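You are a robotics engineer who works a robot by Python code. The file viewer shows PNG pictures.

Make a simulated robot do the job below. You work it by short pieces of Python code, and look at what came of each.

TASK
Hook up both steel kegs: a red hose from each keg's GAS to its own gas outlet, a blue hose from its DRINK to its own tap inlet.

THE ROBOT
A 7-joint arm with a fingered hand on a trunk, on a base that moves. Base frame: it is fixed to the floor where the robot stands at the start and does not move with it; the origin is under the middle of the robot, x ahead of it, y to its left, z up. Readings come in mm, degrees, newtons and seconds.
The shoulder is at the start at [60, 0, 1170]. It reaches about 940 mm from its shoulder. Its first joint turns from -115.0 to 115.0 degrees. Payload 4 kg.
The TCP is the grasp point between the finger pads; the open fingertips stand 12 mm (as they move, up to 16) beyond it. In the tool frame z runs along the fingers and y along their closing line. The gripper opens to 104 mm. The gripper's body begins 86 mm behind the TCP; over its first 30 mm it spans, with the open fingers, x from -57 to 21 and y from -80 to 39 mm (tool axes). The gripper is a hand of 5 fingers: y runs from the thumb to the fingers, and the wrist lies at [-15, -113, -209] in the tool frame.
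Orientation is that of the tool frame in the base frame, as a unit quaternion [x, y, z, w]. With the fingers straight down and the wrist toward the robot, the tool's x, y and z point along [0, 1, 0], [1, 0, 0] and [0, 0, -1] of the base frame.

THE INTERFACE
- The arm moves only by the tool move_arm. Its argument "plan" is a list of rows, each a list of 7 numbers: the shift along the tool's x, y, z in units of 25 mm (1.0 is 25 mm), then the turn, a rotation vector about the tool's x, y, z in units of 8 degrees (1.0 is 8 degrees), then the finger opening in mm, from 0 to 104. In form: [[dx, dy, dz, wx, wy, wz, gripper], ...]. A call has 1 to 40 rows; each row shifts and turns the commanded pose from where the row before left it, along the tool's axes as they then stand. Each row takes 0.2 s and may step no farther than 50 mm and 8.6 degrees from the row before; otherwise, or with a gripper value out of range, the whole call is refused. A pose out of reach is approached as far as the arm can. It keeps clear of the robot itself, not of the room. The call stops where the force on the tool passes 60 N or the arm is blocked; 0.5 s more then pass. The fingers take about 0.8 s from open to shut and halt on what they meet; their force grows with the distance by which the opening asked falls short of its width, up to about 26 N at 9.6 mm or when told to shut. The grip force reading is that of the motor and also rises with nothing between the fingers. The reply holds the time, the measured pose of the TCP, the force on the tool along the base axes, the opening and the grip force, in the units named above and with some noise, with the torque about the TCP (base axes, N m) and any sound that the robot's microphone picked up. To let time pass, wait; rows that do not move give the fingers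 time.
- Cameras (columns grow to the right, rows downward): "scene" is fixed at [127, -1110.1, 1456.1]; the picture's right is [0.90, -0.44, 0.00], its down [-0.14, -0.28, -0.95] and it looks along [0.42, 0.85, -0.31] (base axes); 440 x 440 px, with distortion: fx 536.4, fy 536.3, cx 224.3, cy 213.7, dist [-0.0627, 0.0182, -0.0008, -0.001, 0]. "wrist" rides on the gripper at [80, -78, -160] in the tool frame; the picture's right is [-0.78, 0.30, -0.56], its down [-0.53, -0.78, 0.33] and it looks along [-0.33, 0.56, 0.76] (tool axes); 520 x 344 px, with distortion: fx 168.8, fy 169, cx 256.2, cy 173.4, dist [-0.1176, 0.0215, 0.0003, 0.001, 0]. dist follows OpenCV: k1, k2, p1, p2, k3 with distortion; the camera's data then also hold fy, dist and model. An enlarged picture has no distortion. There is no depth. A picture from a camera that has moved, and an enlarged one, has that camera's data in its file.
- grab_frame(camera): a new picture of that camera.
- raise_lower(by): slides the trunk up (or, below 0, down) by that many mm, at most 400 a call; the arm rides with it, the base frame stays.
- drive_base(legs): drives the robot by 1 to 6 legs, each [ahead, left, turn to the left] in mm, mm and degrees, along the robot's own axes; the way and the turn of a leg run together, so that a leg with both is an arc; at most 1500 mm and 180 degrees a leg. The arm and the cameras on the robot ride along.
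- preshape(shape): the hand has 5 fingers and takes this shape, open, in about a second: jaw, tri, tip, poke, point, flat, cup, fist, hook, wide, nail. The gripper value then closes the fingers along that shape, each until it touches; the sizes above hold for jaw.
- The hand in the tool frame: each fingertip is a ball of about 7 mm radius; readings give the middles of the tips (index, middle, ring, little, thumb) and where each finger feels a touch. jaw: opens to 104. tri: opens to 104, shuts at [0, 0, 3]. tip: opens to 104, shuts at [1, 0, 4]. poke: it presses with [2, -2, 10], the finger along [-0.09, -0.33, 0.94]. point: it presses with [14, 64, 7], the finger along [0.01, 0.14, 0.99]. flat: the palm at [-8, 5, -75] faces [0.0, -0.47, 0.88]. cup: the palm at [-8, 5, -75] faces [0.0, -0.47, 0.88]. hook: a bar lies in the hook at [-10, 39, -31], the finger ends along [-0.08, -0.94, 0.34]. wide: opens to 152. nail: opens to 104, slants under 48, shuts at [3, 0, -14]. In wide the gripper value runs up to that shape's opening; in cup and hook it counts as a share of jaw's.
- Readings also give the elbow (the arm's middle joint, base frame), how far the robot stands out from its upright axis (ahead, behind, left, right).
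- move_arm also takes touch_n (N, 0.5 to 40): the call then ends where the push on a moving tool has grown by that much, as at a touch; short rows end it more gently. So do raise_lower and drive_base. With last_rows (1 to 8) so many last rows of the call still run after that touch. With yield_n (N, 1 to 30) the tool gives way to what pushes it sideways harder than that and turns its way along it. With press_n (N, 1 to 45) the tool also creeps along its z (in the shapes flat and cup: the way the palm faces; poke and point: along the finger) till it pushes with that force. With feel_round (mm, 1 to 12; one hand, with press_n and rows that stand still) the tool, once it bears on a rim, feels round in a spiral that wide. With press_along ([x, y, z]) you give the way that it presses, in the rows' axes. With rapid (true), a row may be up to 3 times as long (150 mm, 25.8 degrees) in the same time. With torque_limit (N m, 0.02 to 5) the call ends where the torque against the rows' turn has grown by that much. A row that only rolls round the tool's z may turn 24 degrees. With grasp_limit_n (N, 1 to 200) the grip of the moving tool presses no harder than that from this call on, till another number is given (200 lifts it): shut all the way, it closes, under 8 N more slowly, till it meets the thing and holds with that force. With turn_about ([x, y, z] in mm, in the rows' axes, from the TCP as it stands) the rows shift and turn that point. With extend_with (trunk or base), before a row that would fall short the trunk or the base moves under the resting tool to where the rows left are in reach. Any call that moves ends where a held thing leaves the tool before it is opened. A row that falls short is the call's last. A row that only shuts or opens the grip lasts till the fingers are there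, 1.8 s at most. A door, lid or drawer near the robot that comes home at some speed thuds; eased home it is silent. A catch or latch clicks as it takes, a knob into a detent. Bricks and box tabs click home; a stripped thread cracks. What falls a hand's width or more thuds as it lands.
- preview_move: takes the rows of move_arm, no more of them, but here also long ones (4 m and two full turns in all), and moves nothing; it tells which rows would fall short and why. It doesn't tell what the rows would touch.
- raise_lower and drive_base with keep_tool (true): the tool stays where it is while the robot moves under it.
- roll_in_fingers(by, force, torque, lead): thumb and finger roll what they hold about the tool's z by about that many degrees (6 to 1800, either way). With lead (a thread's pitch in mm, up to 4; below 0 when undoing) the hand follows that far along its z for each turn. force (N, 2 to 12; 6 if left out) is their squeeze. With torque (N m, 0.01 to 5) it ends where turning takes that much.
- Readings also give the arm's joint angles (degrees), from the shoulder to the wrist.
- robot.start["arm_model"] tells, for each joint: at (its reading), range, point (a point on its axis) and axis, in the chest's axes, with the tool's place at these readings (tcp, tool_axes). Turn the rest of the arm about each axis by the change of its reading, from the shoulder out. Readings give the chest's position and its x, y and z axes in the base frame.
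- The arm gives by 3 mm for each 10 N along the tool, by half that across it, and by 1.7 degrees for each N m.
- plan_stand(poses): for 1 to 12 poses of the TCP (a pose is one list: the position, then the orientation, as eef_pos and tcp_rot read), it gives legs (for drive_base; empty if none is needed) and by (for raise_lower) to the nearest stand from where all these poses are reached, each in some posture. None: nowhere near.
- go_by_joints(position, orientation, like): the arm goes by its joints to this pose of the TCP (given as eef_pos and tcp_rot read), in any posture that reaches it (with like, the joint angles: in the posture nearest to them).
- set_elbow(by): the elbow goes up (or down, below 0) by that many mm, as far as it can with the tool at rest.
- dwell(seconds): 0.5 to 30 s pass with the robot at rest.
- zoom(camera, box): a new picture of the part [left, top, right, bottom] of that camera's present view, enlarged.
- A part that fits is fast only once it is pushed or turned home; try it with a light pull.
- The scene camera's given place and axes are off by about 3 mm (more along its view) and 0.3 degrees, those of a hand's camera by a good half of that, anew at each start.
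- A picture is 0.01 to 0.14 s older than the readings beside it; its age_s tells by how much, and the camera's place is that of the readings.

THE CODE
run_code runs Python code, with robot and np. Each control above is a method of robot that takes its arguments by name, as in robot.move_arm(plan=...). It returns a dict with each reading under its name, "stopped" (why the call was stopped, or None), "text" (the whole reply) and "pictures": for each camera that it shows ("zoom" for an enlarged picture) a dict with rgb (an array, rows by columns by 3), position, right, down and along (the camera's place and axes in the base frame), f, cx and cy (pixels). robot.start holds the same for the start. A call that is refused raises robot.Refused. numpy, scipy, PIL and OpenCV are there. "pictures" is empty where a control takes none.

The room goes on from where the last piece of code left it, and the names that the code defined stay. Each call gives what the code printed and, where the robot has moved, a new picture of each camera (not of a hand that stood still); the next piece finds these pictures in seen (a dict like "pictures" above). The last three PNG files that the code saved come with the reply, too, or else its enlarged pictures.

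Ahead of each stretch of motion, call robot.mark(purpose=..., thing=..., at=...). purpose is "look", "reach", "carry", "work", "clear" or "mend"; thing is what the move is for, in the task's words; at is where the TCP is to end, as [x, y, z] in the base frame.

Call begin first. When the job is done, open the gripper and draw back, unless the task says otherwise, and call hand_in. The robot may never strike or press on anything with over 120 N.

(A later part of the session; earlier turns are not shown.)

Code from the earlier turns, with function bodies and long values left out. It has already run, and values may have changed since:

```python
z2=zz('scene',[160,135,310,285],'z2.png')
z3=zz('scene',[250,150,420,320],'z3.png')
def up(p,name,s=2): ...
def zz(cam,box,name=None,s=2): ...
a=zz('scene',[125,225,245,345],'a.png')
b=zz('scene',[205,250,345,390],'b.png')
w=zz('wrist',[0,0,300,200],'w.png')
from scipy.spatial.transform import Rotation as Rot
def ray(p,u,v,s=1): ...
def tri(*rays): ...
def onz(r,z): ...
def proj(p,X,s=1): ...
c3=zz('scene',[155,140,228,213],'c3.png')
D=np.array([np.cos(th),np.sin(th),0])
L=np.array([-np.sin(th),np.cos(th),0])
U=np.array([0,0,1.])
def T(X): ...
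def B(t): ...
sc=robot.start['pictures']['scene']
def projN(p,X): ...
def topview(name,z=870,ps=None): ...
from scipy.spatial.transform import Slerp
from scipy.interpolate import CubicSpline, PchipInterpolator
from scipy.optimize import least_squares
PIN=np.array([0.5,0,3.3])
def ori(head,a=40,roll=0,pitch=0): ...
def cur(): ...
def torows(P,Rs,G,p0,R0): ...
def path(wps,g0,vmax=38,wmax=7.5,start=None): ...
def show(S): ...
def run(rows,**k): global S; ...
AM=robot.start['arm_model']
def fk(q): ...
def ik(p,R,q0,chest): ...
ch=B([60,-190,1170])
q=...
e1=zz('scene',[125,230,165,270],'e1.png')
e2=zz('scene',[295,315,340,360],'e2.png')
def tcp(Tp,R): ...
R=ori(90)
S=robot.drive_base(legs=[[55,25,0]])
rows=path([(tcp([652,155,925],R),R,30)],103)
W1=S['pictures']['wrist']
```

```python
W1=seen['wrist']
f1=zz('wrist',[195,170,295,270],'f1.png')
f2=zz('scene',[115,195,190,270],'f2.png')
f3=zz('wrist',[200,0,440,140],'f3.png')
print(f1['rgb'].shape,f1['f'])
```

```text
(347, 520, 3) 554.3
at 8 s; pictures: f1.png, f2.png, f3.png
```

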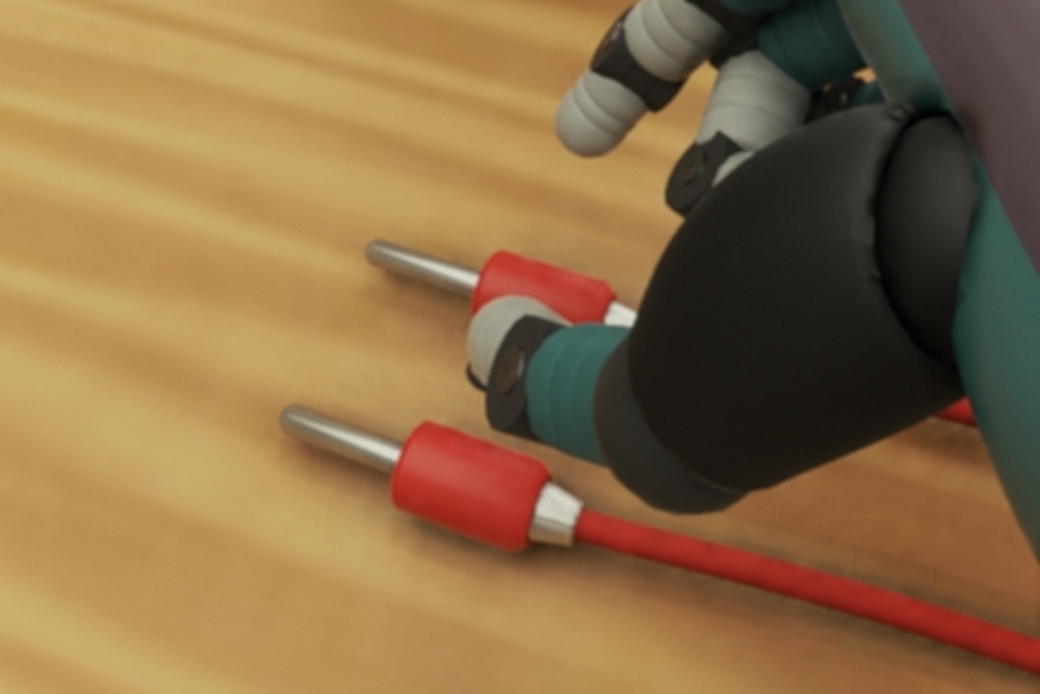

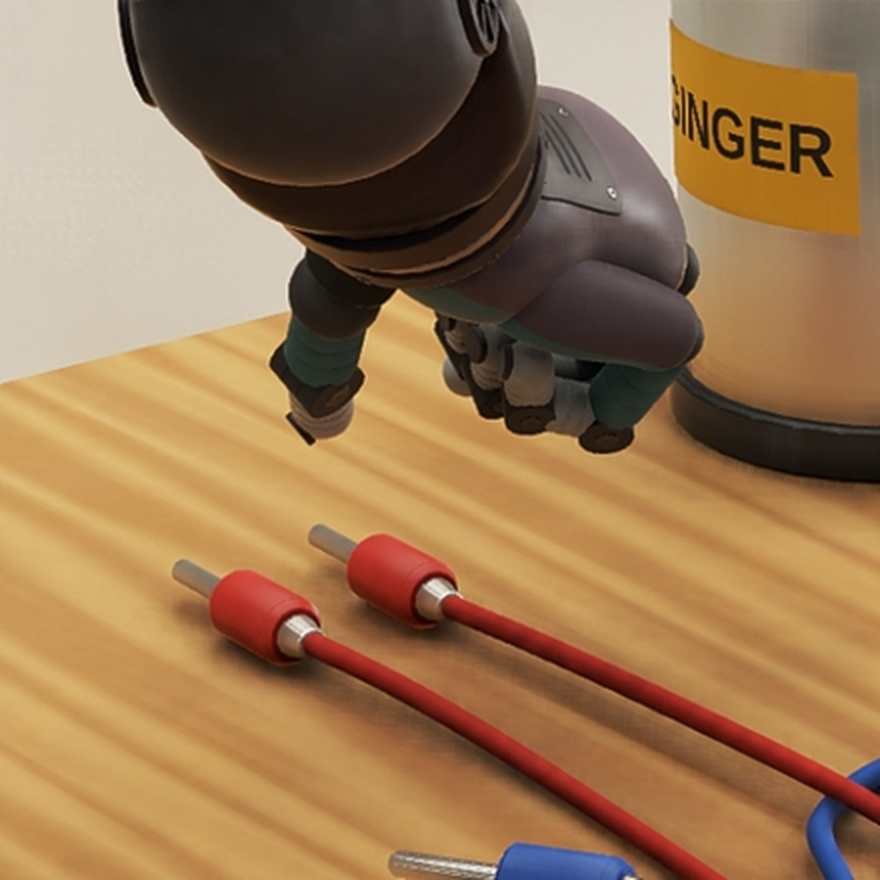

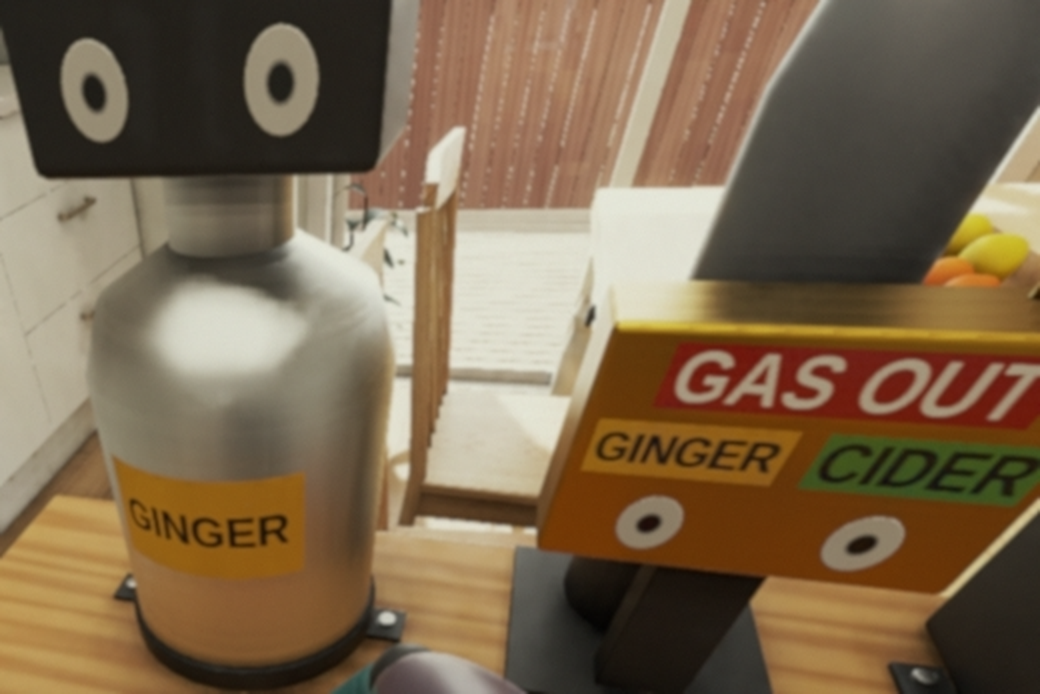

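```python
OBS=[]
def ob(n,cam,p,u,v,sig=1.5,s=2): OBS.append((n,cam,{k:v_ for k,v_ in p.items() if k!='rgb'},(u+.5)/s-.5,(v+.5)/s-.5,sig/s))
for n,(p,u,v,s),(uw,vw) in [('gasG',(z2,174,235,1),(424,139)),('gasC',(z2,219,252,1),(502,186)),('inG',(z2,332,323,1),(646,292)),('inC',(z2,411,353,1),(718,335)),('CkG',(z3,283,171,1),(878,325)),('CkD',(z3,341,187,1),(913,349)),
 ('BAa',(a,228,378,2),(386,420)),('BAb',(a,279,333,2),(380,384)),('BBa',(b,72,545,2),(700,596)),('BBb',(b,186,530,2),(722,576)),('R2a',(b,617,542,2),(806,539)),('R2b',(b,704,506,2),(812,518))]:
    ob(n,'s',p,u,v,0.8*s,s);ob(n,'w',w,uw,vw,2)
ob('GkG','s',c3,274,297);ob('GkD','s',c3,410,335);ob('GkG','w',f3,94,91);ob('GkD','w',f3,281,81);ob('gasG','w',f3,649,523);ob('gasC','w',f3,863,545)
ob('R1b_t','s',e1,376,234,3);ob('R1a_t','s',e1,121,300,3);ob('R1b_t','w',f1,378,252,2);ob('R1a_t','w',f1,293,418,2)
ob('R1a_f','s',e1,365,441,3);ob('R1a_f','w',f1,577,524,2);ob('R1a','s',a,88,163,2);ob('R1a','w',f1,470,486,2);ob('R1a','w',w,118,238,3)
KNOWN={}
p_,R_=cur();KNOWN['idx1']=p_+R_.apply(S['fingertips'][0]);KNOWN['th1']=p_+R_.apply(S['fingertips'][4])
ob('idx1','w',f1,589,123,4);ob('th1','s',f2,323,411,5)
ERR={'s':np.zeros(6),'w':np.zeros(6)}
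def fix(p,cam,e=None):
    e=ERR[cam] if e is None else e
    M=np.c_[p['right'],p['down'],p['along']];M2=M@Rot.from_rotvec(np.radians(e[3:])).as_matrix()
    q=dict(p);q.update(position=p['position']+M@e[:3],right=M2[:,0],down=M2[:,1],along=M2[:,2]);return q
SAMEZ=[['BAa','BAb','BBa','BBb','R2a','R2b','R1a','R1a_t','R1b_t','R1a_f'],['gasG','gasC'],['inG','inC'],['GkG','GkD','CkG','CkD']]
def bundle(verbose=True):
    global PT
    names=sorted({o[0] for o in OBS})
    X0=[KNOWN[n] if n in KNOWN else tri(*[ray(o[2],o[3],o[4]) for o in OBS if o[0]==n])[0] for n in names]
    def f(x):
        E={'s':x[:6],'w':x[6:12]};X=dict(zip(names,x[12:].reshape(-1,3)))
        r=[x[:6]/[3,3,5,.3,.3,.3],x[6:12]/[1.7,1.7,2.5,.18,.18,.18]]
        for n,c,p,u,v,sg in OBS: r.append((proj(fix(p,c,E[c]),X[n])-[u,v])/np.hypot(sg,(0.3 if c=='w' else 0)*p['f']/np.linalg.norm(X[n]-p['position'])))
        for n in KNOWN: r.append((X[n]-KNOWN[n])/0.7)
        for g in SAMEZ:
            z=np.array([X[n][2] for n in g]);r.append((z-z.mean())/0.5)
        return np.concatenate(r)
    r=least_squares(f,np.r_[np.zeros(12),np.ravel(X0)],loss='soft_l1')
    ERR['s'],ERR['w']=r.x[:6],r.x[6:12];PT=dict(zip(names,r.x[12:].reshape(-1,3)))
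    print('err',np.round(ERR['s'],2).tolist(),np.round(ERR['w'],2).tolist(),'rms',np.sqrt(np.mean(r.fun**2)))
    if verbose:
        for n in names: print(n,T(PT[n]),[np.round(r.fun[12+2*i:14+2*i],1).tolist() for i,o in enumerate(OBS) if o[0]==n])
bundle()
```

```text
err [-0.85, 1.34, 2.67, -0.12, 0.17, 0.04] [1.03, 1.25, -0.56, 0.02, 0.33, 0.01] rms 0.38368846495598175
BAa [540.9 -38.6 869.9] [[0.2, 0.2], [-0.4, 0.0]]
BAb [577.  -18.7 869.9] [[0.2, 0.2], [-0.6, 0.1]]
BBa [ 464.8 -366.8  869.8] [[-0.1, 0.0], [0.5, -0.4]]
BBb [ 499.5 -384.9  869.8] [[-0.0, 0.0], [0.2, -0.1]]
CkD [ 818.6 -510.7 1076.9] [[-0.1, -0.0], [0.4, -0.1]]
CkG [ 818. -453. 1077.] [[-0.0, 0.0], [0.2, -0.1]]
GkD [ 821.2  175.5 1077. ] [[0.0, -0.0], [-0.0, 0.0]]
GkG [ 821.5  233.7 1077. ] [[-0.0, -0.1], [0.1, 0.1]]
R1a [616.2 166.9 870.1] [[2.1, 0.8], [-0.9, 0.1], [0.5, 0.6]]
R1a_f [615.9 143.4 869.4] [[-0.5, -0.6], [0.7, -0.1]]
R1a_t [618.7 207.8 869.8] [[0.2, -0.1], [-0.1, 0.1]]
R1b_t [658.6 205.7 869.8] [[0.0, 0.1], [-0.0, -0.0]]
R2a [ 601.5 -485.2  869.8] [[-0.1, 0.0], [0.3, -0.2]]
R2b [ 641.3 -489.5  869.8] [[-0.1, -0.0], [0.7, -0.2]]
gasC [819.7 -35.7 958.5] [[0.1, -0.2], [0.2, -0.0], [-0.1, 0.2]]
gasG [820.7  32.8 958.5] [[-0.1, 0.3], [-0.2, -0.2], [0.1, -0.2]]
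idx1 [673.2 154.6 924.3] [[0.3, 0.1]]
inC [ 818.5 -284.2  929.4] [[-0.0, 0.1], [0.2, -0.2]]
inG [ 819.1 -189.3  929.4] [[0.1, -0.1], [-0.2, 0.3]]
th1 [628.  153.2 925.4] [[-0.6, 0.1]]
at 8 s; pictures: none, as the robot has not moved
```

```python
PIN=np.array([0.2,-0.7,3.7]);ZP=869.9
def sray(p,u,v,s=2): return ray(fix(p,'s'),u,v,s)
def wray(p,u,v,s=2): return ray(fix(p,'w'),u,v,s)
fe=T(onz(sray(e1,626,371),ZP));tp=T(PT['R1b_t']);ax=(tp-fe)/np.linalg.norm(tp-fe);hd=np.degrees(np.arctan2(ax[1],ax[0]));c=tp-42*ax;print(fe,hd,c)
R=ori(hd);c=c+[0.7,0,0.5]
rows=path([(tcp(c+[0,0,14],R),R,27),(tcp(c,R),R,27)],30,vmax=14)
run(rows,touch_n=4)
print(T(cur()[0]+cur()[1].apply(PIN)),S['text'])
f1=zz('wrist',[205,160,295,240],'f1.png')
f2=zz('scene',[115,205,190,280],'f2.png')
```

```text
[655.1 139.4 869.9] 86.98510503603744 [656.4 163.7 869.9]
stop None | T [655.5 161.3 874.2] F(T) [ 0.6  1.  -0.4] tq [-0.03, 0.0, 0.04] w 28.8 gf 0.1 
  q [-5.4, 59.7, 16.1, 102.0, 136.0, 29.0, -121.8] elbow [ 415.6  -54.8 1346.9] chest z 1170.0 {}
[654.9 163.9 871.5] clock: 10.8
eef_pos: [591.4, 325.5, 874.2]
tcp_rot: [0.592, 0.729, 0.215, -0.267]
force: [0.3, 1.1, -0.4]
torque: [-0.03, 0.0, 0.04]
gripper_width: 28.8
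gripper_force: 0.1
shape: tip
fingertips: [[1.1, 20.8, 4.4], [-9.2, -4.3, -46.8], [-24.7, -7.6, -54.8], [-36.6, -8.6, -62.4], [-0.2, -22.4, 2.8]]
joint angles: [-5.4, 59.7, 16.1, 102.0, 136.0, 29.0, -121.8]
elbow: [415.6, 54.6, 1346.9]
joints allow a turn about the tool's z of: [350.0, -150.0]
trunk travel left (down, up): [-750.0, 240.0]
robot x, y, heading: [53.3, 25.0, -0.0]
stands out: [593.0, 276.0, 319.0, 276.0]
chest position: [57.5, 26.7, 1170.0]
chest axes: [[1.0, 0.0, -0.0018], [0.0, 1.0, -0.0011], [0.0018, 0.0011, 1.0]]
at 11 s; pictures: scene, wrist, f1.png, f2.png
```

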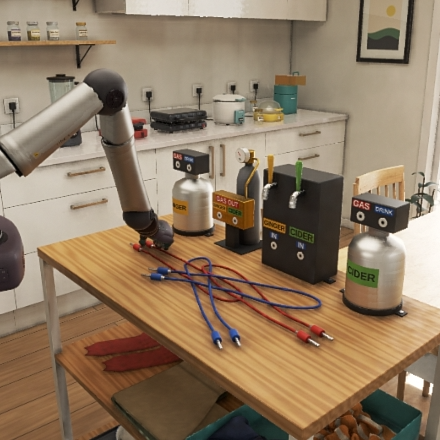

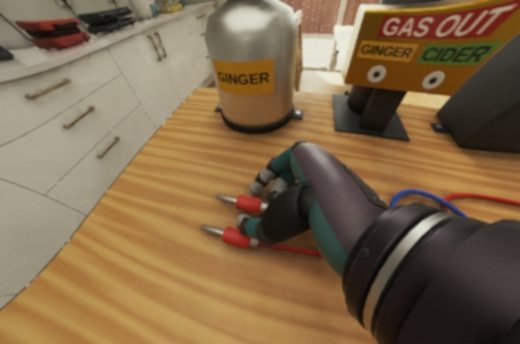

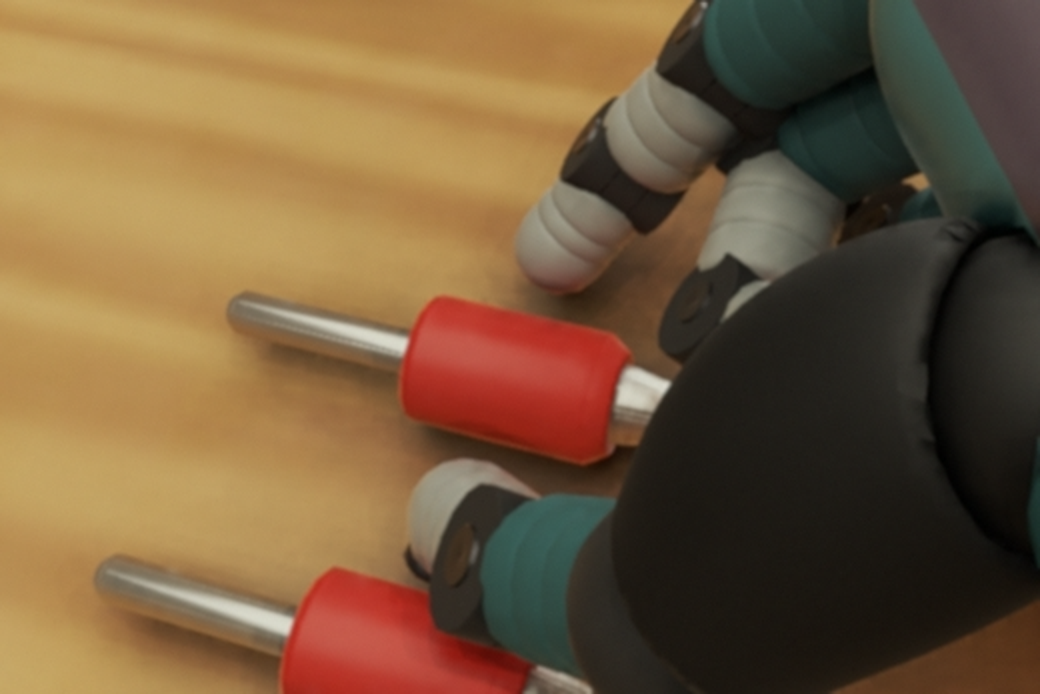

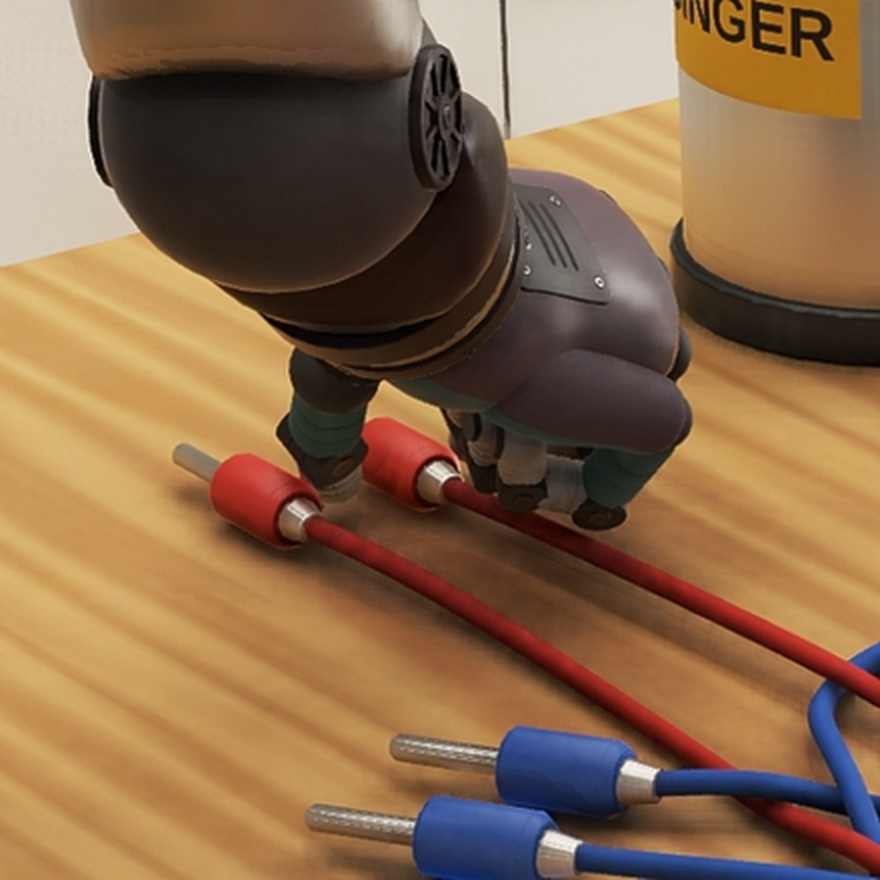

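```python
def pinch(): p,R=cur();return T(p+R.apply(PIN))
def step(dT,g,n=1):
    p,R=cur();v=R.inv().apply(B(dT))/25/n
    return [[float(v[0]),float(v[1]),float(v[2]),0,0,0,float(g)] for _ in range(n)]
run(step([1.5,0,-1.6],24)+[[0,0,0,0,0,0,0]])
print(pinch(),S['text'])
f1=zz('wrist',[205,160,295,240],'f1.png')
```

```text
stop None | T [659.3 161.6 872.2] F(T) [-0.6 -0.3 -0.2] tq [-0.02, -0.02, 0.01] w 13.5 gf 25.7 
  q [-5.5, 60.1, 16.0, 101.5, 136.0, 29.0, -121.8] elbow [ 416.8  -53.6 1342.9] chest z 1170.0 {'touch': [[1.0, 8.0, 4.6], None, None, None, [-0.3, -9.6, 2.7]]}
[658.7 164.1 869.5] clock: 12.7
eef_pos: [595.0, 326.7, 872.2]
tcp_rot: [0.591, 0.73, 0.216, -0.267]
force: [-0.5, -0.4, -0.2]
torque: [-0.02, -0.02, 0.01]
gripper_width: 13.5
gripper_force: 25.7
shape: tip
fingertips: [[1.4, 11.9, 4.0], [-9.1, -3.8, -51.3], [-25.5, -7.4, -58.9], [-35.4, -7.7, -64.9], [-0.4, -14.2, 2.3]]
touch: [[1.0, 8.0, 4.6], -, -, -, [-0.3, -9.6, 2.7]]
joint angles: [-5.5, 60.1, 16.0, 101.5, 136.0, 29.0, -121.8]
elbow: [416.5, 56.1, 1342.9]
joints allow a turn about the tool's z of: [350.0, -150.0]
trunk travel left (down, up): [-750.0, 240.0]
robot x, y, heading: [53.3, 25.0, -0.0]
stands out: [595.0, 276.0, 318.0, 276.0]
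chest position: [57.4, 26.6, 1170.0]
chest axes: [[1.0, 0.0001, -0.0018], [-0.0001, 1.0, -0.0011], [0.0018, 0.0011, 1.0]]
at 13 s; pictures: scene, wrist, f1.png
```

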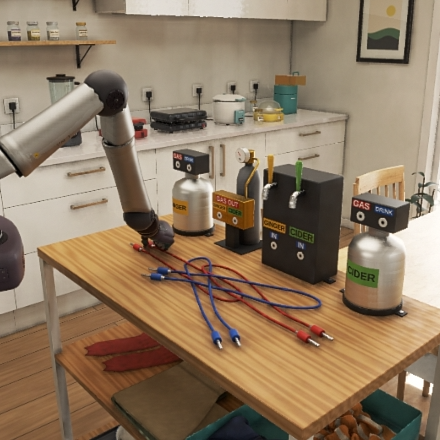

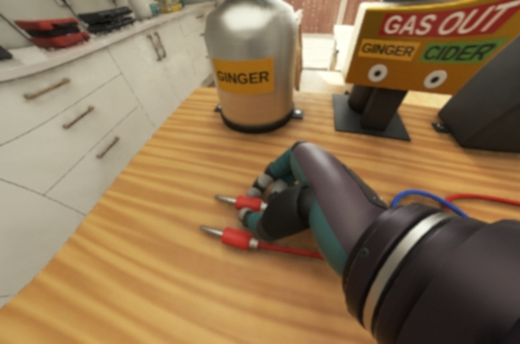

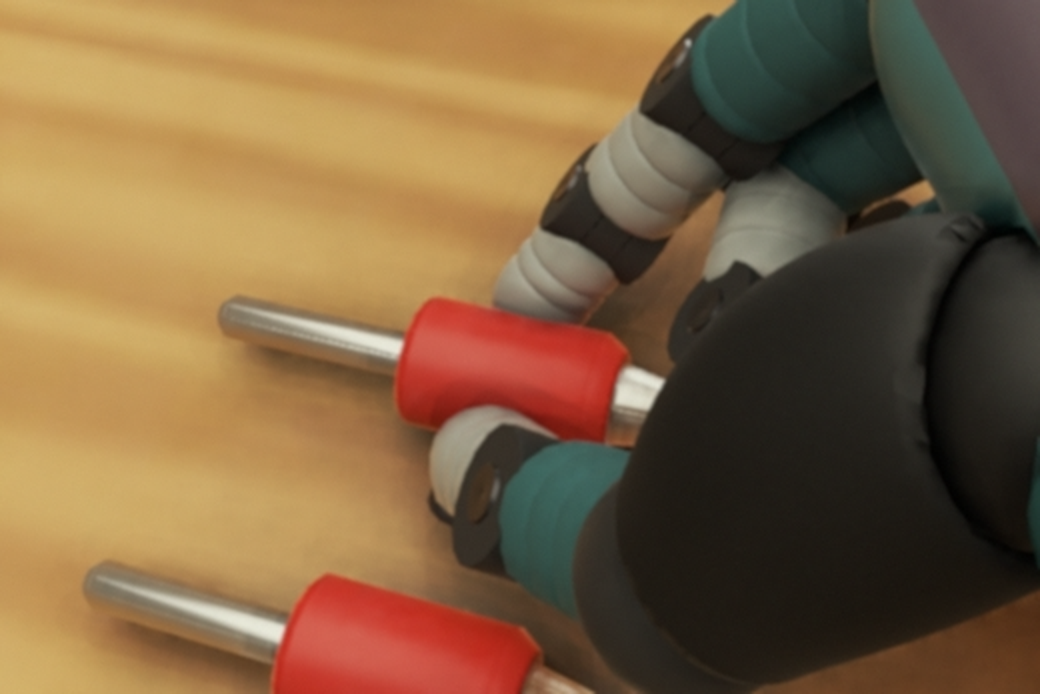

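```python
CMD=(tcp([659.2,164.7,868.4],R),R)
def advance(c,rows):
    p,R=c
    for r in rows: p=p+R.apply(np.array(r[:3])*25);R=R*Rot.from_rotvec(np.array(r[3:6])*8,degrees=True)
    return p,R
def run(rows,**k):
    global S,CMD
    S=robot.move_arm(plan=rows,**k);show(S)
    CMD=cur() if S['stopped'] else advance(CMD,rows)
    print('  pinch',pinch(),'meas-cmd',T(cur()[0]-CMD[0]),T((cur()[1]*CMD[1].inv()).as_rotvec(degrees=True)))
    return S
def go(wps,g0,vmax=38,wmax=7.5,extra=[],check=True,**k):
    rows=path([(tcp(p,R),R,g) for p,R,g in wps],g0,vmax,wmax,start=CMD)+extra
    if check:
        t=robot.preview_move(plan=rows)['text']
        if not t.startswith('every row is in reach'): print('NOT RUN',t);return None
    return run(rows,**k)
def mark(pu,th,p,R): robot.mark(purpose=pu,thing=th,at=[round(float(x),1) for x in tcp(p,R)])
sock=T(PT['gasG']);R0=ori(0)
mark('carry','red hose plug to the GINGER gas outlet',sock-[58,0,0],R0)
go([([662,155,905],ori(80),0),([705,65,955],ori(20),0),(sock-[58,0,0],R0,0)],0,vmax=30)
def look(wb=[195,150,295,235],c=None):
    global f1,f2
    f1=zz('wrist',wb,'f1.png')
    u,v=proj(fix(sc,'s'),B(pinch()+[25,0,0]) if c is None else B(c))
    f2=zz('scene',[int(u-28),int(v-28),int(u+28),int(v+28)],'f2.png')
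look()
```

```text
stop None | T [757.7  29.3 963. ] F(T) [ 0.7  0.5 -0.4] tq [0.05, 0.0, -0.02] w 12.5 gf 26.2 
  q [-60.2, 63.7, -44.6, 85.3, 154.0, -26.4, -27.1] elbow [ 339.9  218.6 1325.6] chest z 1169.6 {'touch': [[1.0, 7.8, 3.8], None, None, None, [0.0, -9.1, 3.3]]}
  pinch [760.2  30.  960.3] meas-cmd [-2.5 -2.8  1.8] [0.  0.1 0.4]
at 16 s; pictures: scene, wrist, f1.png, f2.png
```

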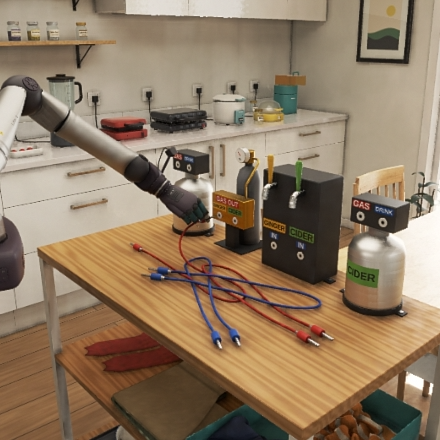

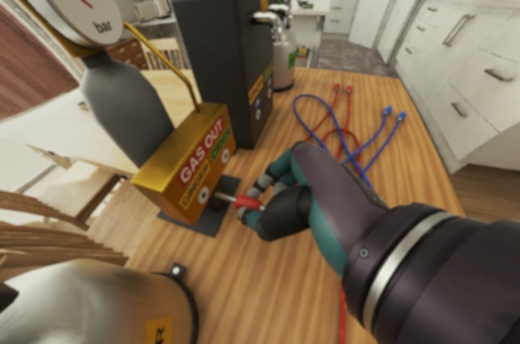

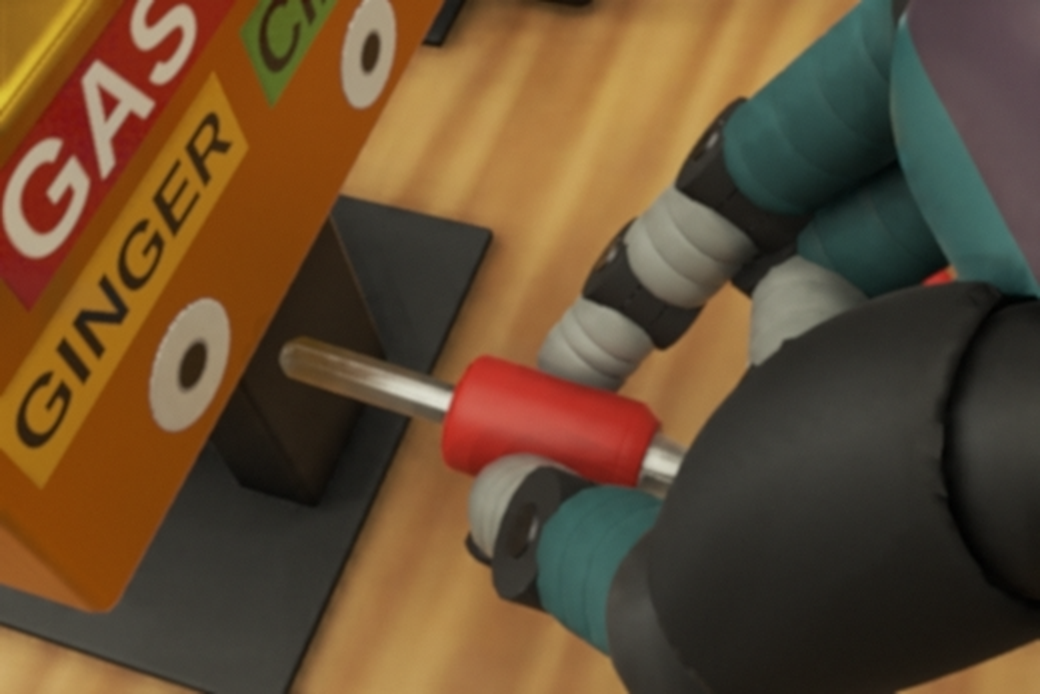

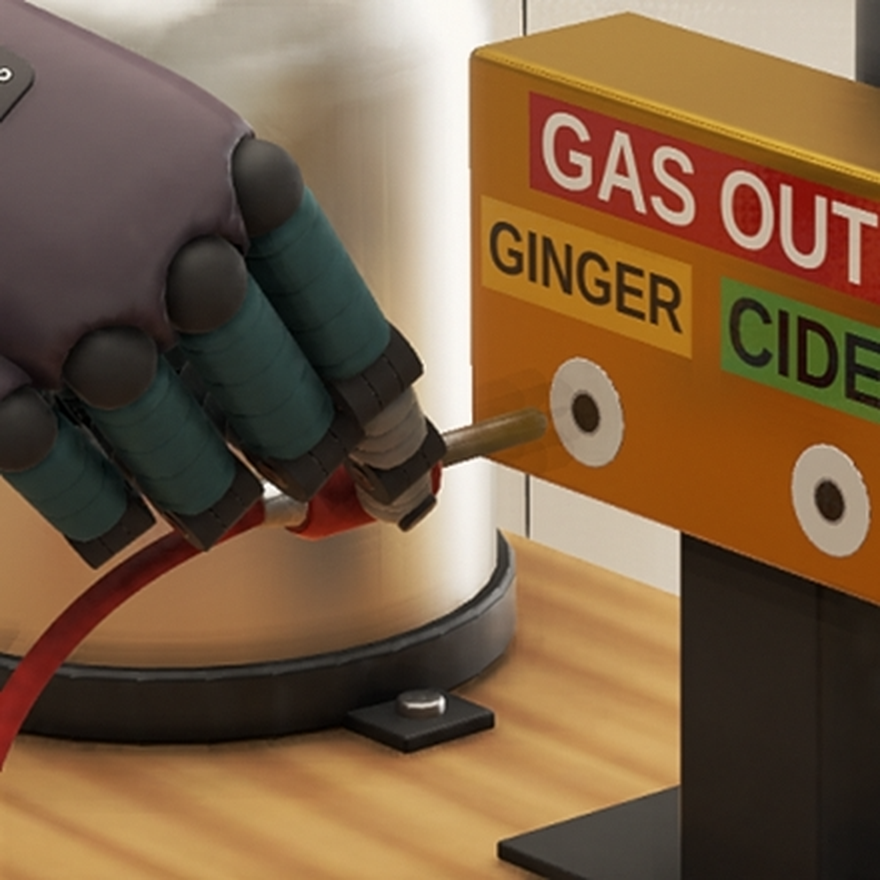

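```python
g=robot.grab_frame(camera='wrist');print({k:v for k,v in g.items() if k not in('pictures','text')}, T(f1['position']))
def relfix(pw,uv_w,ps,uv_s,X):
    "cameras nudged so that both rays pass through the hole X"
    out=[]
    for p,c,uv in ((pw,'w',uv_w),(ps,'s',uv_s)):
        q=fix(p,c);d=np.array(uv,float)-proj(q,X,2);q['cx']+=d[0]/2;q['cy']+=d[1]/2;out.append(q)
    return out
def aim(name,hw,hs,tw,ts,bw,bs,upd=True):
    "hole, pin-tip and a rear point on the plug's axis, in wrist (f1) and scene (f2) zooms"
    if upd: ob(name,'w',f1,*hw);ob(name,'s',f2,*hs);bundle(False)
    X=PT[name];qw,qs=relfix(f1,hw,f2,hs,X)
    t,e=tri(ray(qw,*tw,2),ray(qs,*ts,2))
    n=[np.cross(ray(q,*t_,2)[1],ray(q,*b_,2)[1]) for q,t_,b_ in((qw,tw,bw),(qs,ts,bs))]
    ax=np.cross(*n);ax/=np.linalg.norm(ax);ax*=np.sign(ax@D);aT=T(ax)
    print('hole',T(X),'tip',T(t),e,'tip-hole',T(t-X),'tip-pinch',T(t)-pinch(),'yaw %.1f pitch %.1f'%(np.degrees(np.arctan2(aT[1],aT[0])),np.degrees(np.arcsin(aT[2]))))
    return t,ax
ob('gasC','w',f1,370,52);ob('gasC','s',f2,829,499)
tip,ax=aim('gasG',(191,365),(586,411),(297,358),(533,423),(662,464),(265,512))
```

```text
{'stopped': None, 'taken': ''} [ 714.9  107.1 1137.5]
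err [-1.58, 1.94, 5.41, -0.1, 0.15, 0.06] [0.52, 1.23, -0.76, -0.02, 0.27, 0.03] rms 0.40650969999702186
hole [819.4  33.5 959. ] tip [802.5  29.  961.3] [0.0, 0.0] tip-hole [-16.9  -4.5   2.3] tip-pinch [42.3 -1.   1. ] yaw -0.5 pitch 2.9
at 16 s; pictures: none, as the robot has not moved
```

```python
def hold(tip,ax):
    global TIPT,AXT
    p,R=cur();TIPT=R.inv().apply(tip-p);AXT=R.inv().apply(ax)
def tiperr(name):
    p,R=cur();aT=T(R.apply(AXT));e=T(p+R.apply(TIPT)-PT[name]);print('  tip-hole',e,'yaw %.1f pitch %.1f'%(np.degrees(np.arctan2(aT[1],aT[0])),np.degrees(np.arcsin(aT[2]))));return e
def line(name,depth,vmax=10,n=None,turn=True,off=(0,0)):
    "rows, relative to the measured pose, that put the pin's tip on the socket's axis at that depth"
    p,R=cur();a_=R.apply(AXT);v=np.cross(a_,D)
    R2=Rot.from_rotvec(v/np.linalg.norm(v)*np.arcsin(np.linalg.norm(v)))*R if turn else R
    p2=PT[name]+depth*D+off[0]*L+off[1]*U-R2.apply(TIPT)
    return path([(p2,R2,0)],0,vmax=vmax,wmax=5)
hold(tip,ax)
run(line('gasG',-6.5));tiperr('gasG');look()
```

```text
stop None | T [767.5  34.6 960.7] F(T) [ 0.4 -0.   0.3] tq [-0.01, 0.02, 0.03] w 12.5 gf 26.2 
  q [-54.3, 61.1, -36.4, 81.0, 147.0, -32.0, -26.7] elbow [ 354.   189.8 1340.4] chest z 1168.7 {'touch': [[0.4, 7.5, 4.1], None, None, None, [1.1, -8.9, 2.8]]}
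  pinch [769.9  35.4 957.9] meas-cmd [-3.3 -1.5 -0.4] [ 0.2 -0.1 -0.1]
  tip-hole [-7.2  0.8 -2.1] yaw -0.5 pitch 0.2
at 18 s; pictures: scene, wrist, f1.png, f2.png
```

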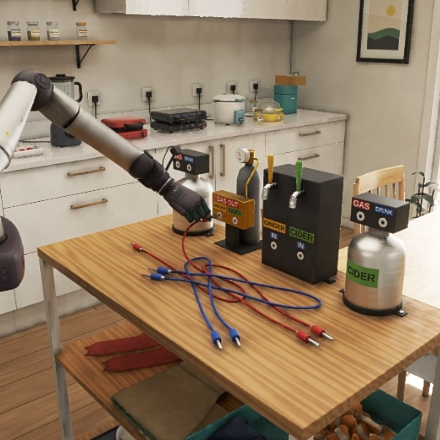

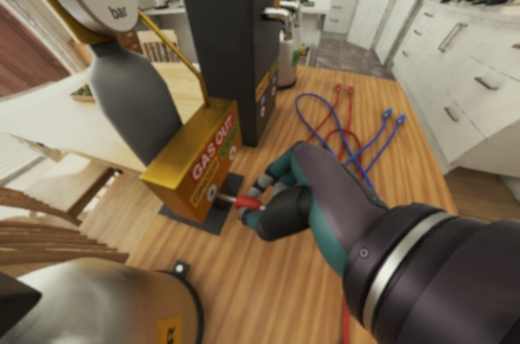

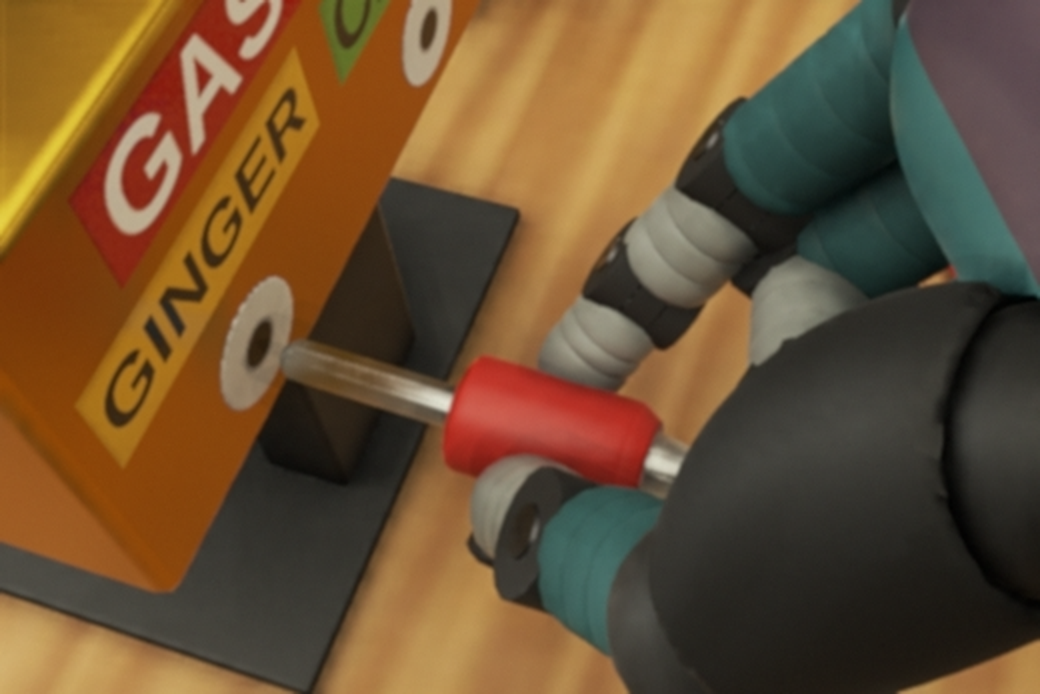

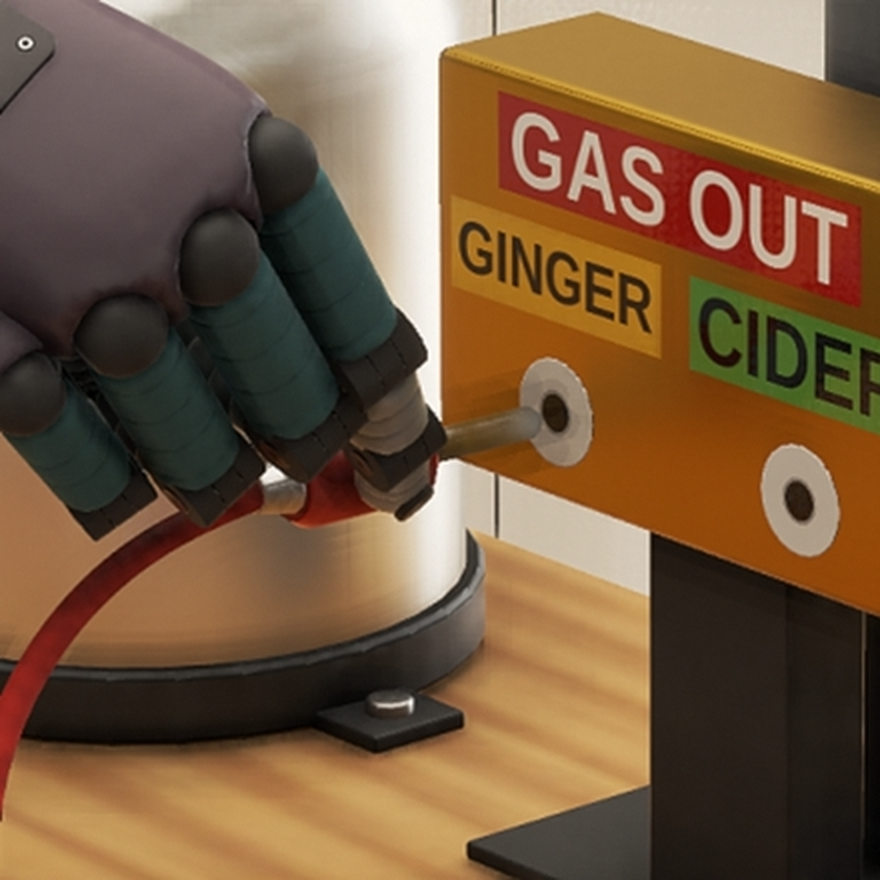

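```python
tip,ax=aim('gasG',(259,344),(555,411),(298,360),(528,422),(663,464),(262,498));hold(tip,ax)
```

```text
err [-1.6, 1.72, 4.63, -0.12, 0.16, 0.09] [0.72, 1.32, -0.6, -0.02, 0.26, 0.03] rms 0.46636584590170505
hole [819.8  33.5 958.7] tip [813.3  33.8 957.6] [0.1, 0.1] tip-hole [-6.5  0.3 -1. ] tip-pinch [43.4 -1.6 -0.2] yaw -0.0 pitch 0.5
at 18 s; pictures: none, as the robot has not moved
```

```python
mark('work','push red hose plug into the GINGER gas outlet',T(PT['gasG'])-[14,0,0],R0)
rows=step([2,-0.3,1.3],0)+step([33,0,0],0,11)
run(rows,touch_n=14);tiperr('gasG');print(S['text']);look()
```

```text
stop stopped in row 12: the force on the tool changed by as much as was asked; the commanded pose now lies on the row's line, as far along as the tool got | T [795.3  33.6 963.1] F(T) [-0.  -1.6 -0.7] tq [0.0, -0.02, -0.07] w 11.7 gf 26.4 
  q [-46.9, 61.4, -27.7, 73.7, 139.9, -37.8, -25.9] elbow [ 381.5  157.7 1337.4] chest z 1168.7 {'touch': [[0.9, 7.4, 3.7], None, None, None, [-1.0, -8.8, 2.6]]}
  pinch [797.7  34.3 960.3] meas-cmd [0. 0. 0.] [0. 0. 0.]
  tip-hole [21.3 -0.9  1. ] yaw -0.2 pitch 0.0
clock: 20.6
eef_pos: [759.5, 238.3, 963.1]
tcp_rot: [0.941, 0.126, 0.313, -0.04]
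force: [0.4, -1.6, -0.7]
torque: [0.0, -0.02, -0.07]
gripper_width: 11.7
gripper_force: 26.4
shape: tip
fingertips: [[1.3, 12.0, 3.7], [-8.4, -3.2, -58.6], [-24.9, -3.5, -64.7], [-37.1, -6.6, -69.0], [0.0, -13.7, 1.7]]
touch: [[0.9, 7.4, 3.7], -, -, -, [-1.0, -8.8, 2.6]]
joint angles: [-46.9, 61.4, -27.7, 73.7, 139.9, -37.8, -25.9]
elbow: [327.7, 251.1, 1337.4]
joints allow a turn about the tool's z of: [240.0, -40.0]
trunk travel left (down, up): [-749.0, 241.0]
robot x, y, heading: [53.5, 25.0, -0.0]
stands out: [721.0, 276.0, 345.0, 276.0]
chest position: [56.5, 28.0, 1168.7]
chest axes: [[1.0, -0.0001, -0.0019], [0.0001, 1.0, -0.0017], [0.0019, 0.0017, 1.0]]
stopped in row 12: the force on the tool changed by as much as was asked; the commanded pose now lies on the row's line, as far along as the tool got
at 21 s; pictures: scene, wrist, f1.png, f2.png
```

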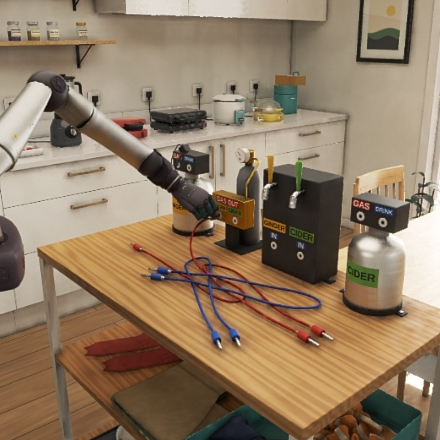

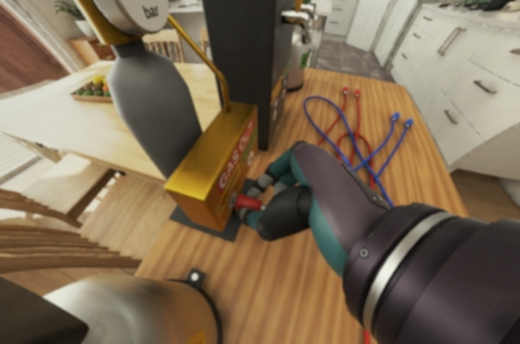

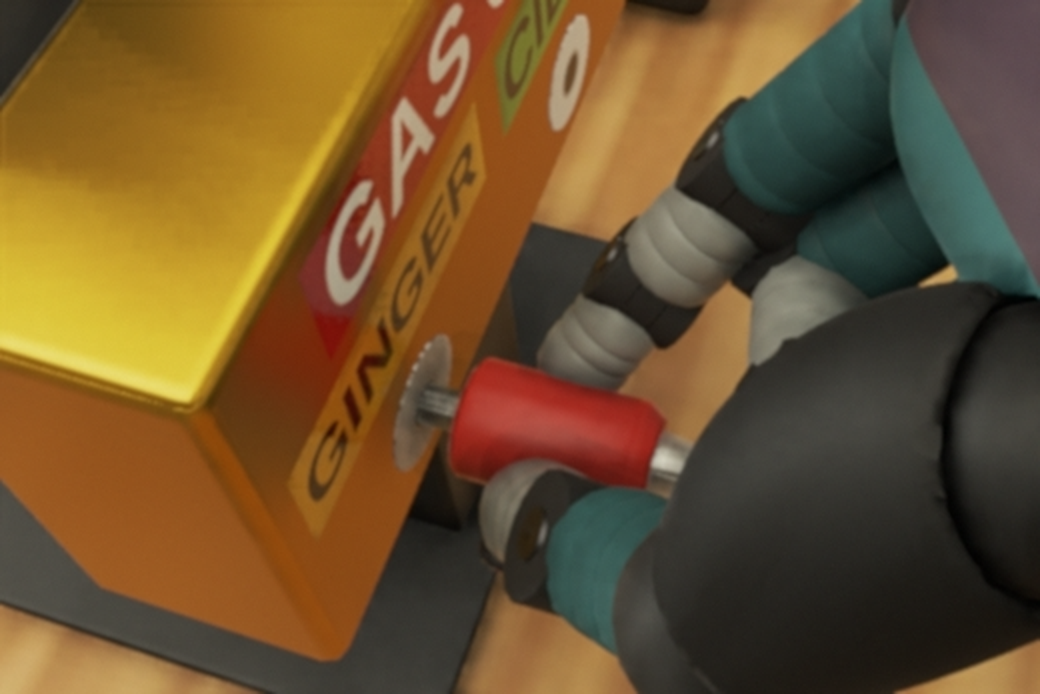

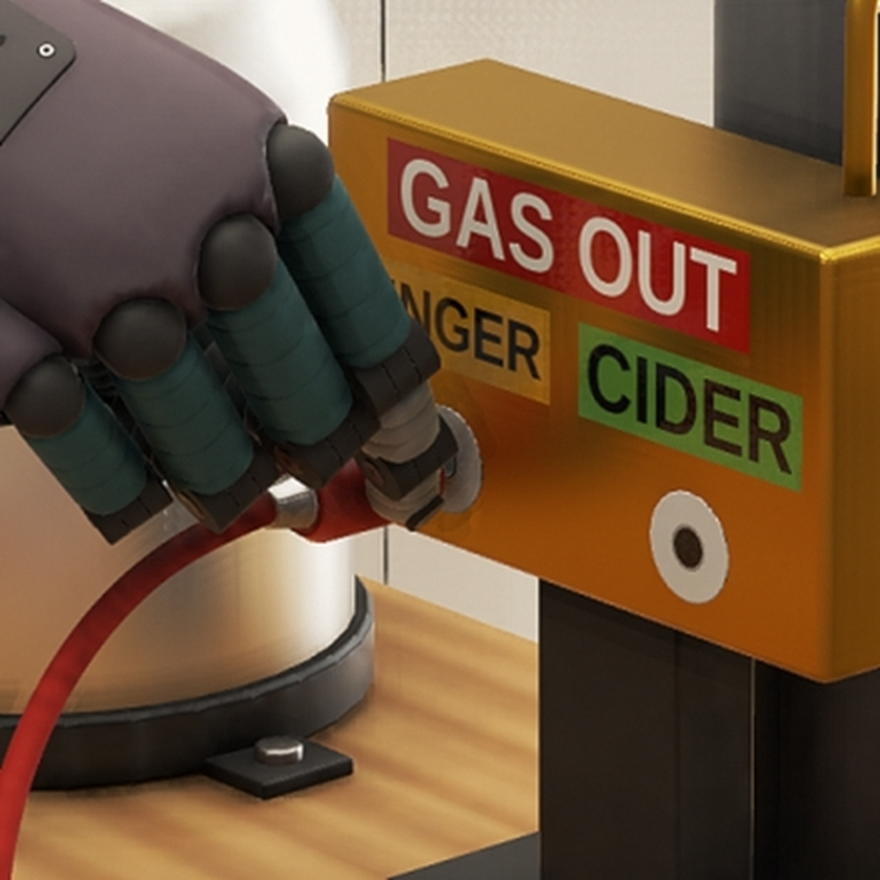

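```python
rows=step([15,0.3,-0.5],0,8)
run(rows,touch_n=26);tiperr('gasG');print(S['text']);look()
```

```text
stop None | T [803.9  33.8 962.8] F(T) [-13.1  -1.3   0.3] tq [-0.04, -0.01, -0.09] w 11.8 gf 25.5 
  q [-45.4, 62.3, -26.5, 70.9, 140.1, -38.8, -27.2] elbow [ 387.2  150.4 1331.6] chest z 1169.8 {'touch': [[-0.3, 8.9, 3.5], None, None, None, [-1.4, -8.8, 3.0]]}
  pinch [806.3  34.5 960. ] meas-cmd [-6.4 -0.1  0.2] [0.2 0.1 0.1]
  tip-hole [29.9 -0.6  0.7] yaw -0.1 pitch -0.1
clock: 22.7
eef_pos: [767.8, 240.7, 962.8]
tcp_rot: [0.941, 0.126, 0.312, -0.042]
force: [-12.3, -4.6, 0.3]
torque: [-0.04, -0.01, -0.09]
gripper_width: 11.8
gripper_force: 25.5
shape: tip
fingertips: [[1.3, 12.0, 3.7], [-8.4, -3.2, -58.6], [-24.9, -3.5, -64.7], [-37.1, -6.6, -69.0], [-0.9, -13.6, 2.3]]
touch: [[-0.3, 8.9, 3.5], -, -, -, [-1.4, -8.8, 3.0]]
joint angles: [-45.4, 62.3, -26.5, 70.9, 140.1, -38.8, -27.2]
elbow: [335.1, 245.5, 1331.6]
joints allow a turn about the tool's z of: [240.0, -40.0]
trunk travel left (down, up): [-749.0, 241.0]
robot x, y, heading: [53.2, 24.9, -0.0]
stands out: [730.0, 276.0, 347.0, 276.0]
chest position: [56.2, 27.4, 1169.8]
chest axes: [[1.0, 0.0, -0.0003], [0.0, 1.0, -0.0011], [0.0003, 0.0011, 1.0]]
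heard: snap
at 23 s; pictures: scene, wrist, f1.png, f2.png
```

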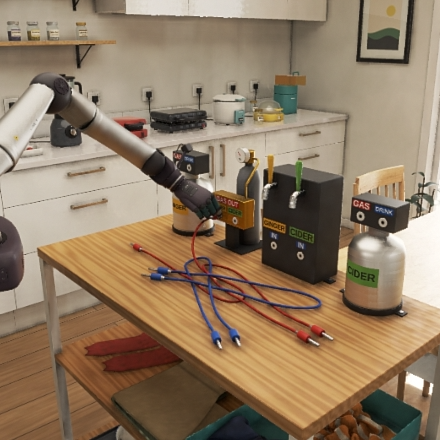

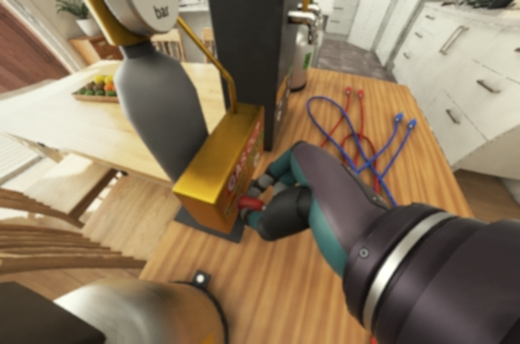

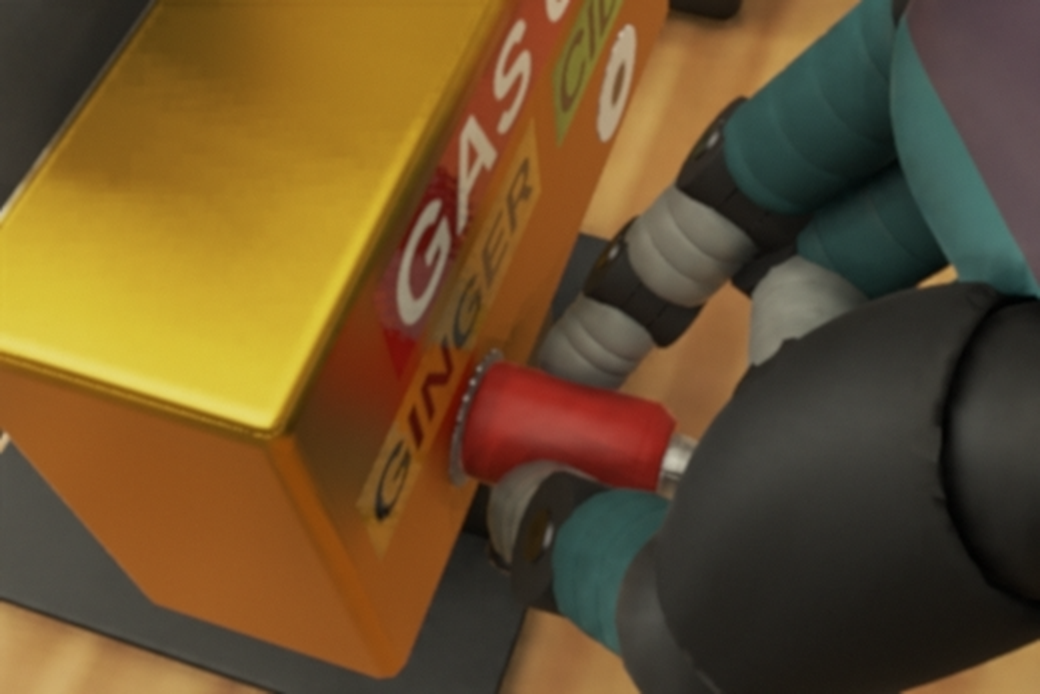

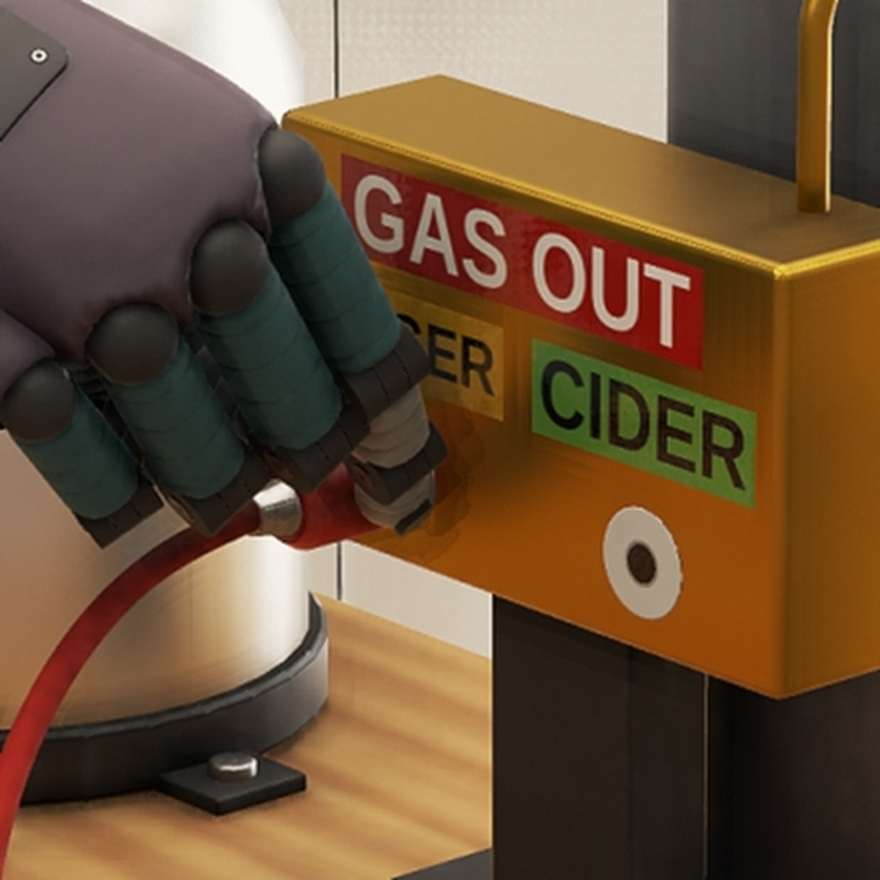

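```python
mark('work','light pull on the red hose plug',T(PT['gasG'])-[16,0,0],R0)
run(step([-10,0,0],0,3)+[[0,0,0,0,0,0,0]]*2);tiperr('gasG');look()
topview('top.png')
```

```text
stop None | T [801.5  34.2 963.1] F(T) [ 6.1 -2.9 -0.6] tq [-0.02, 0.01, 0.03] w 11.8 gf 26.1 
  q [-46.3, 61.6, -27.1, 72.9, 139.1, -37.4, -25.7] elbow [ 381.3  153.7 1334. ] chest z 1168.4 {'touch': [[0.1, 9.2, 3.0], None, None, None, [0.9, -8.2, 3.2]]}
  pinch [803.8  35.  960.3] meas-cmd [1.2 0.3 0.5] [ 0.3 -0.2  0.5]
  tip-hole [27.4  0.1  1.2] yaw 0.3 pitch 0.2
at 24 s; pictures: scene, wrist, f1.png, f2.png, top.png
```

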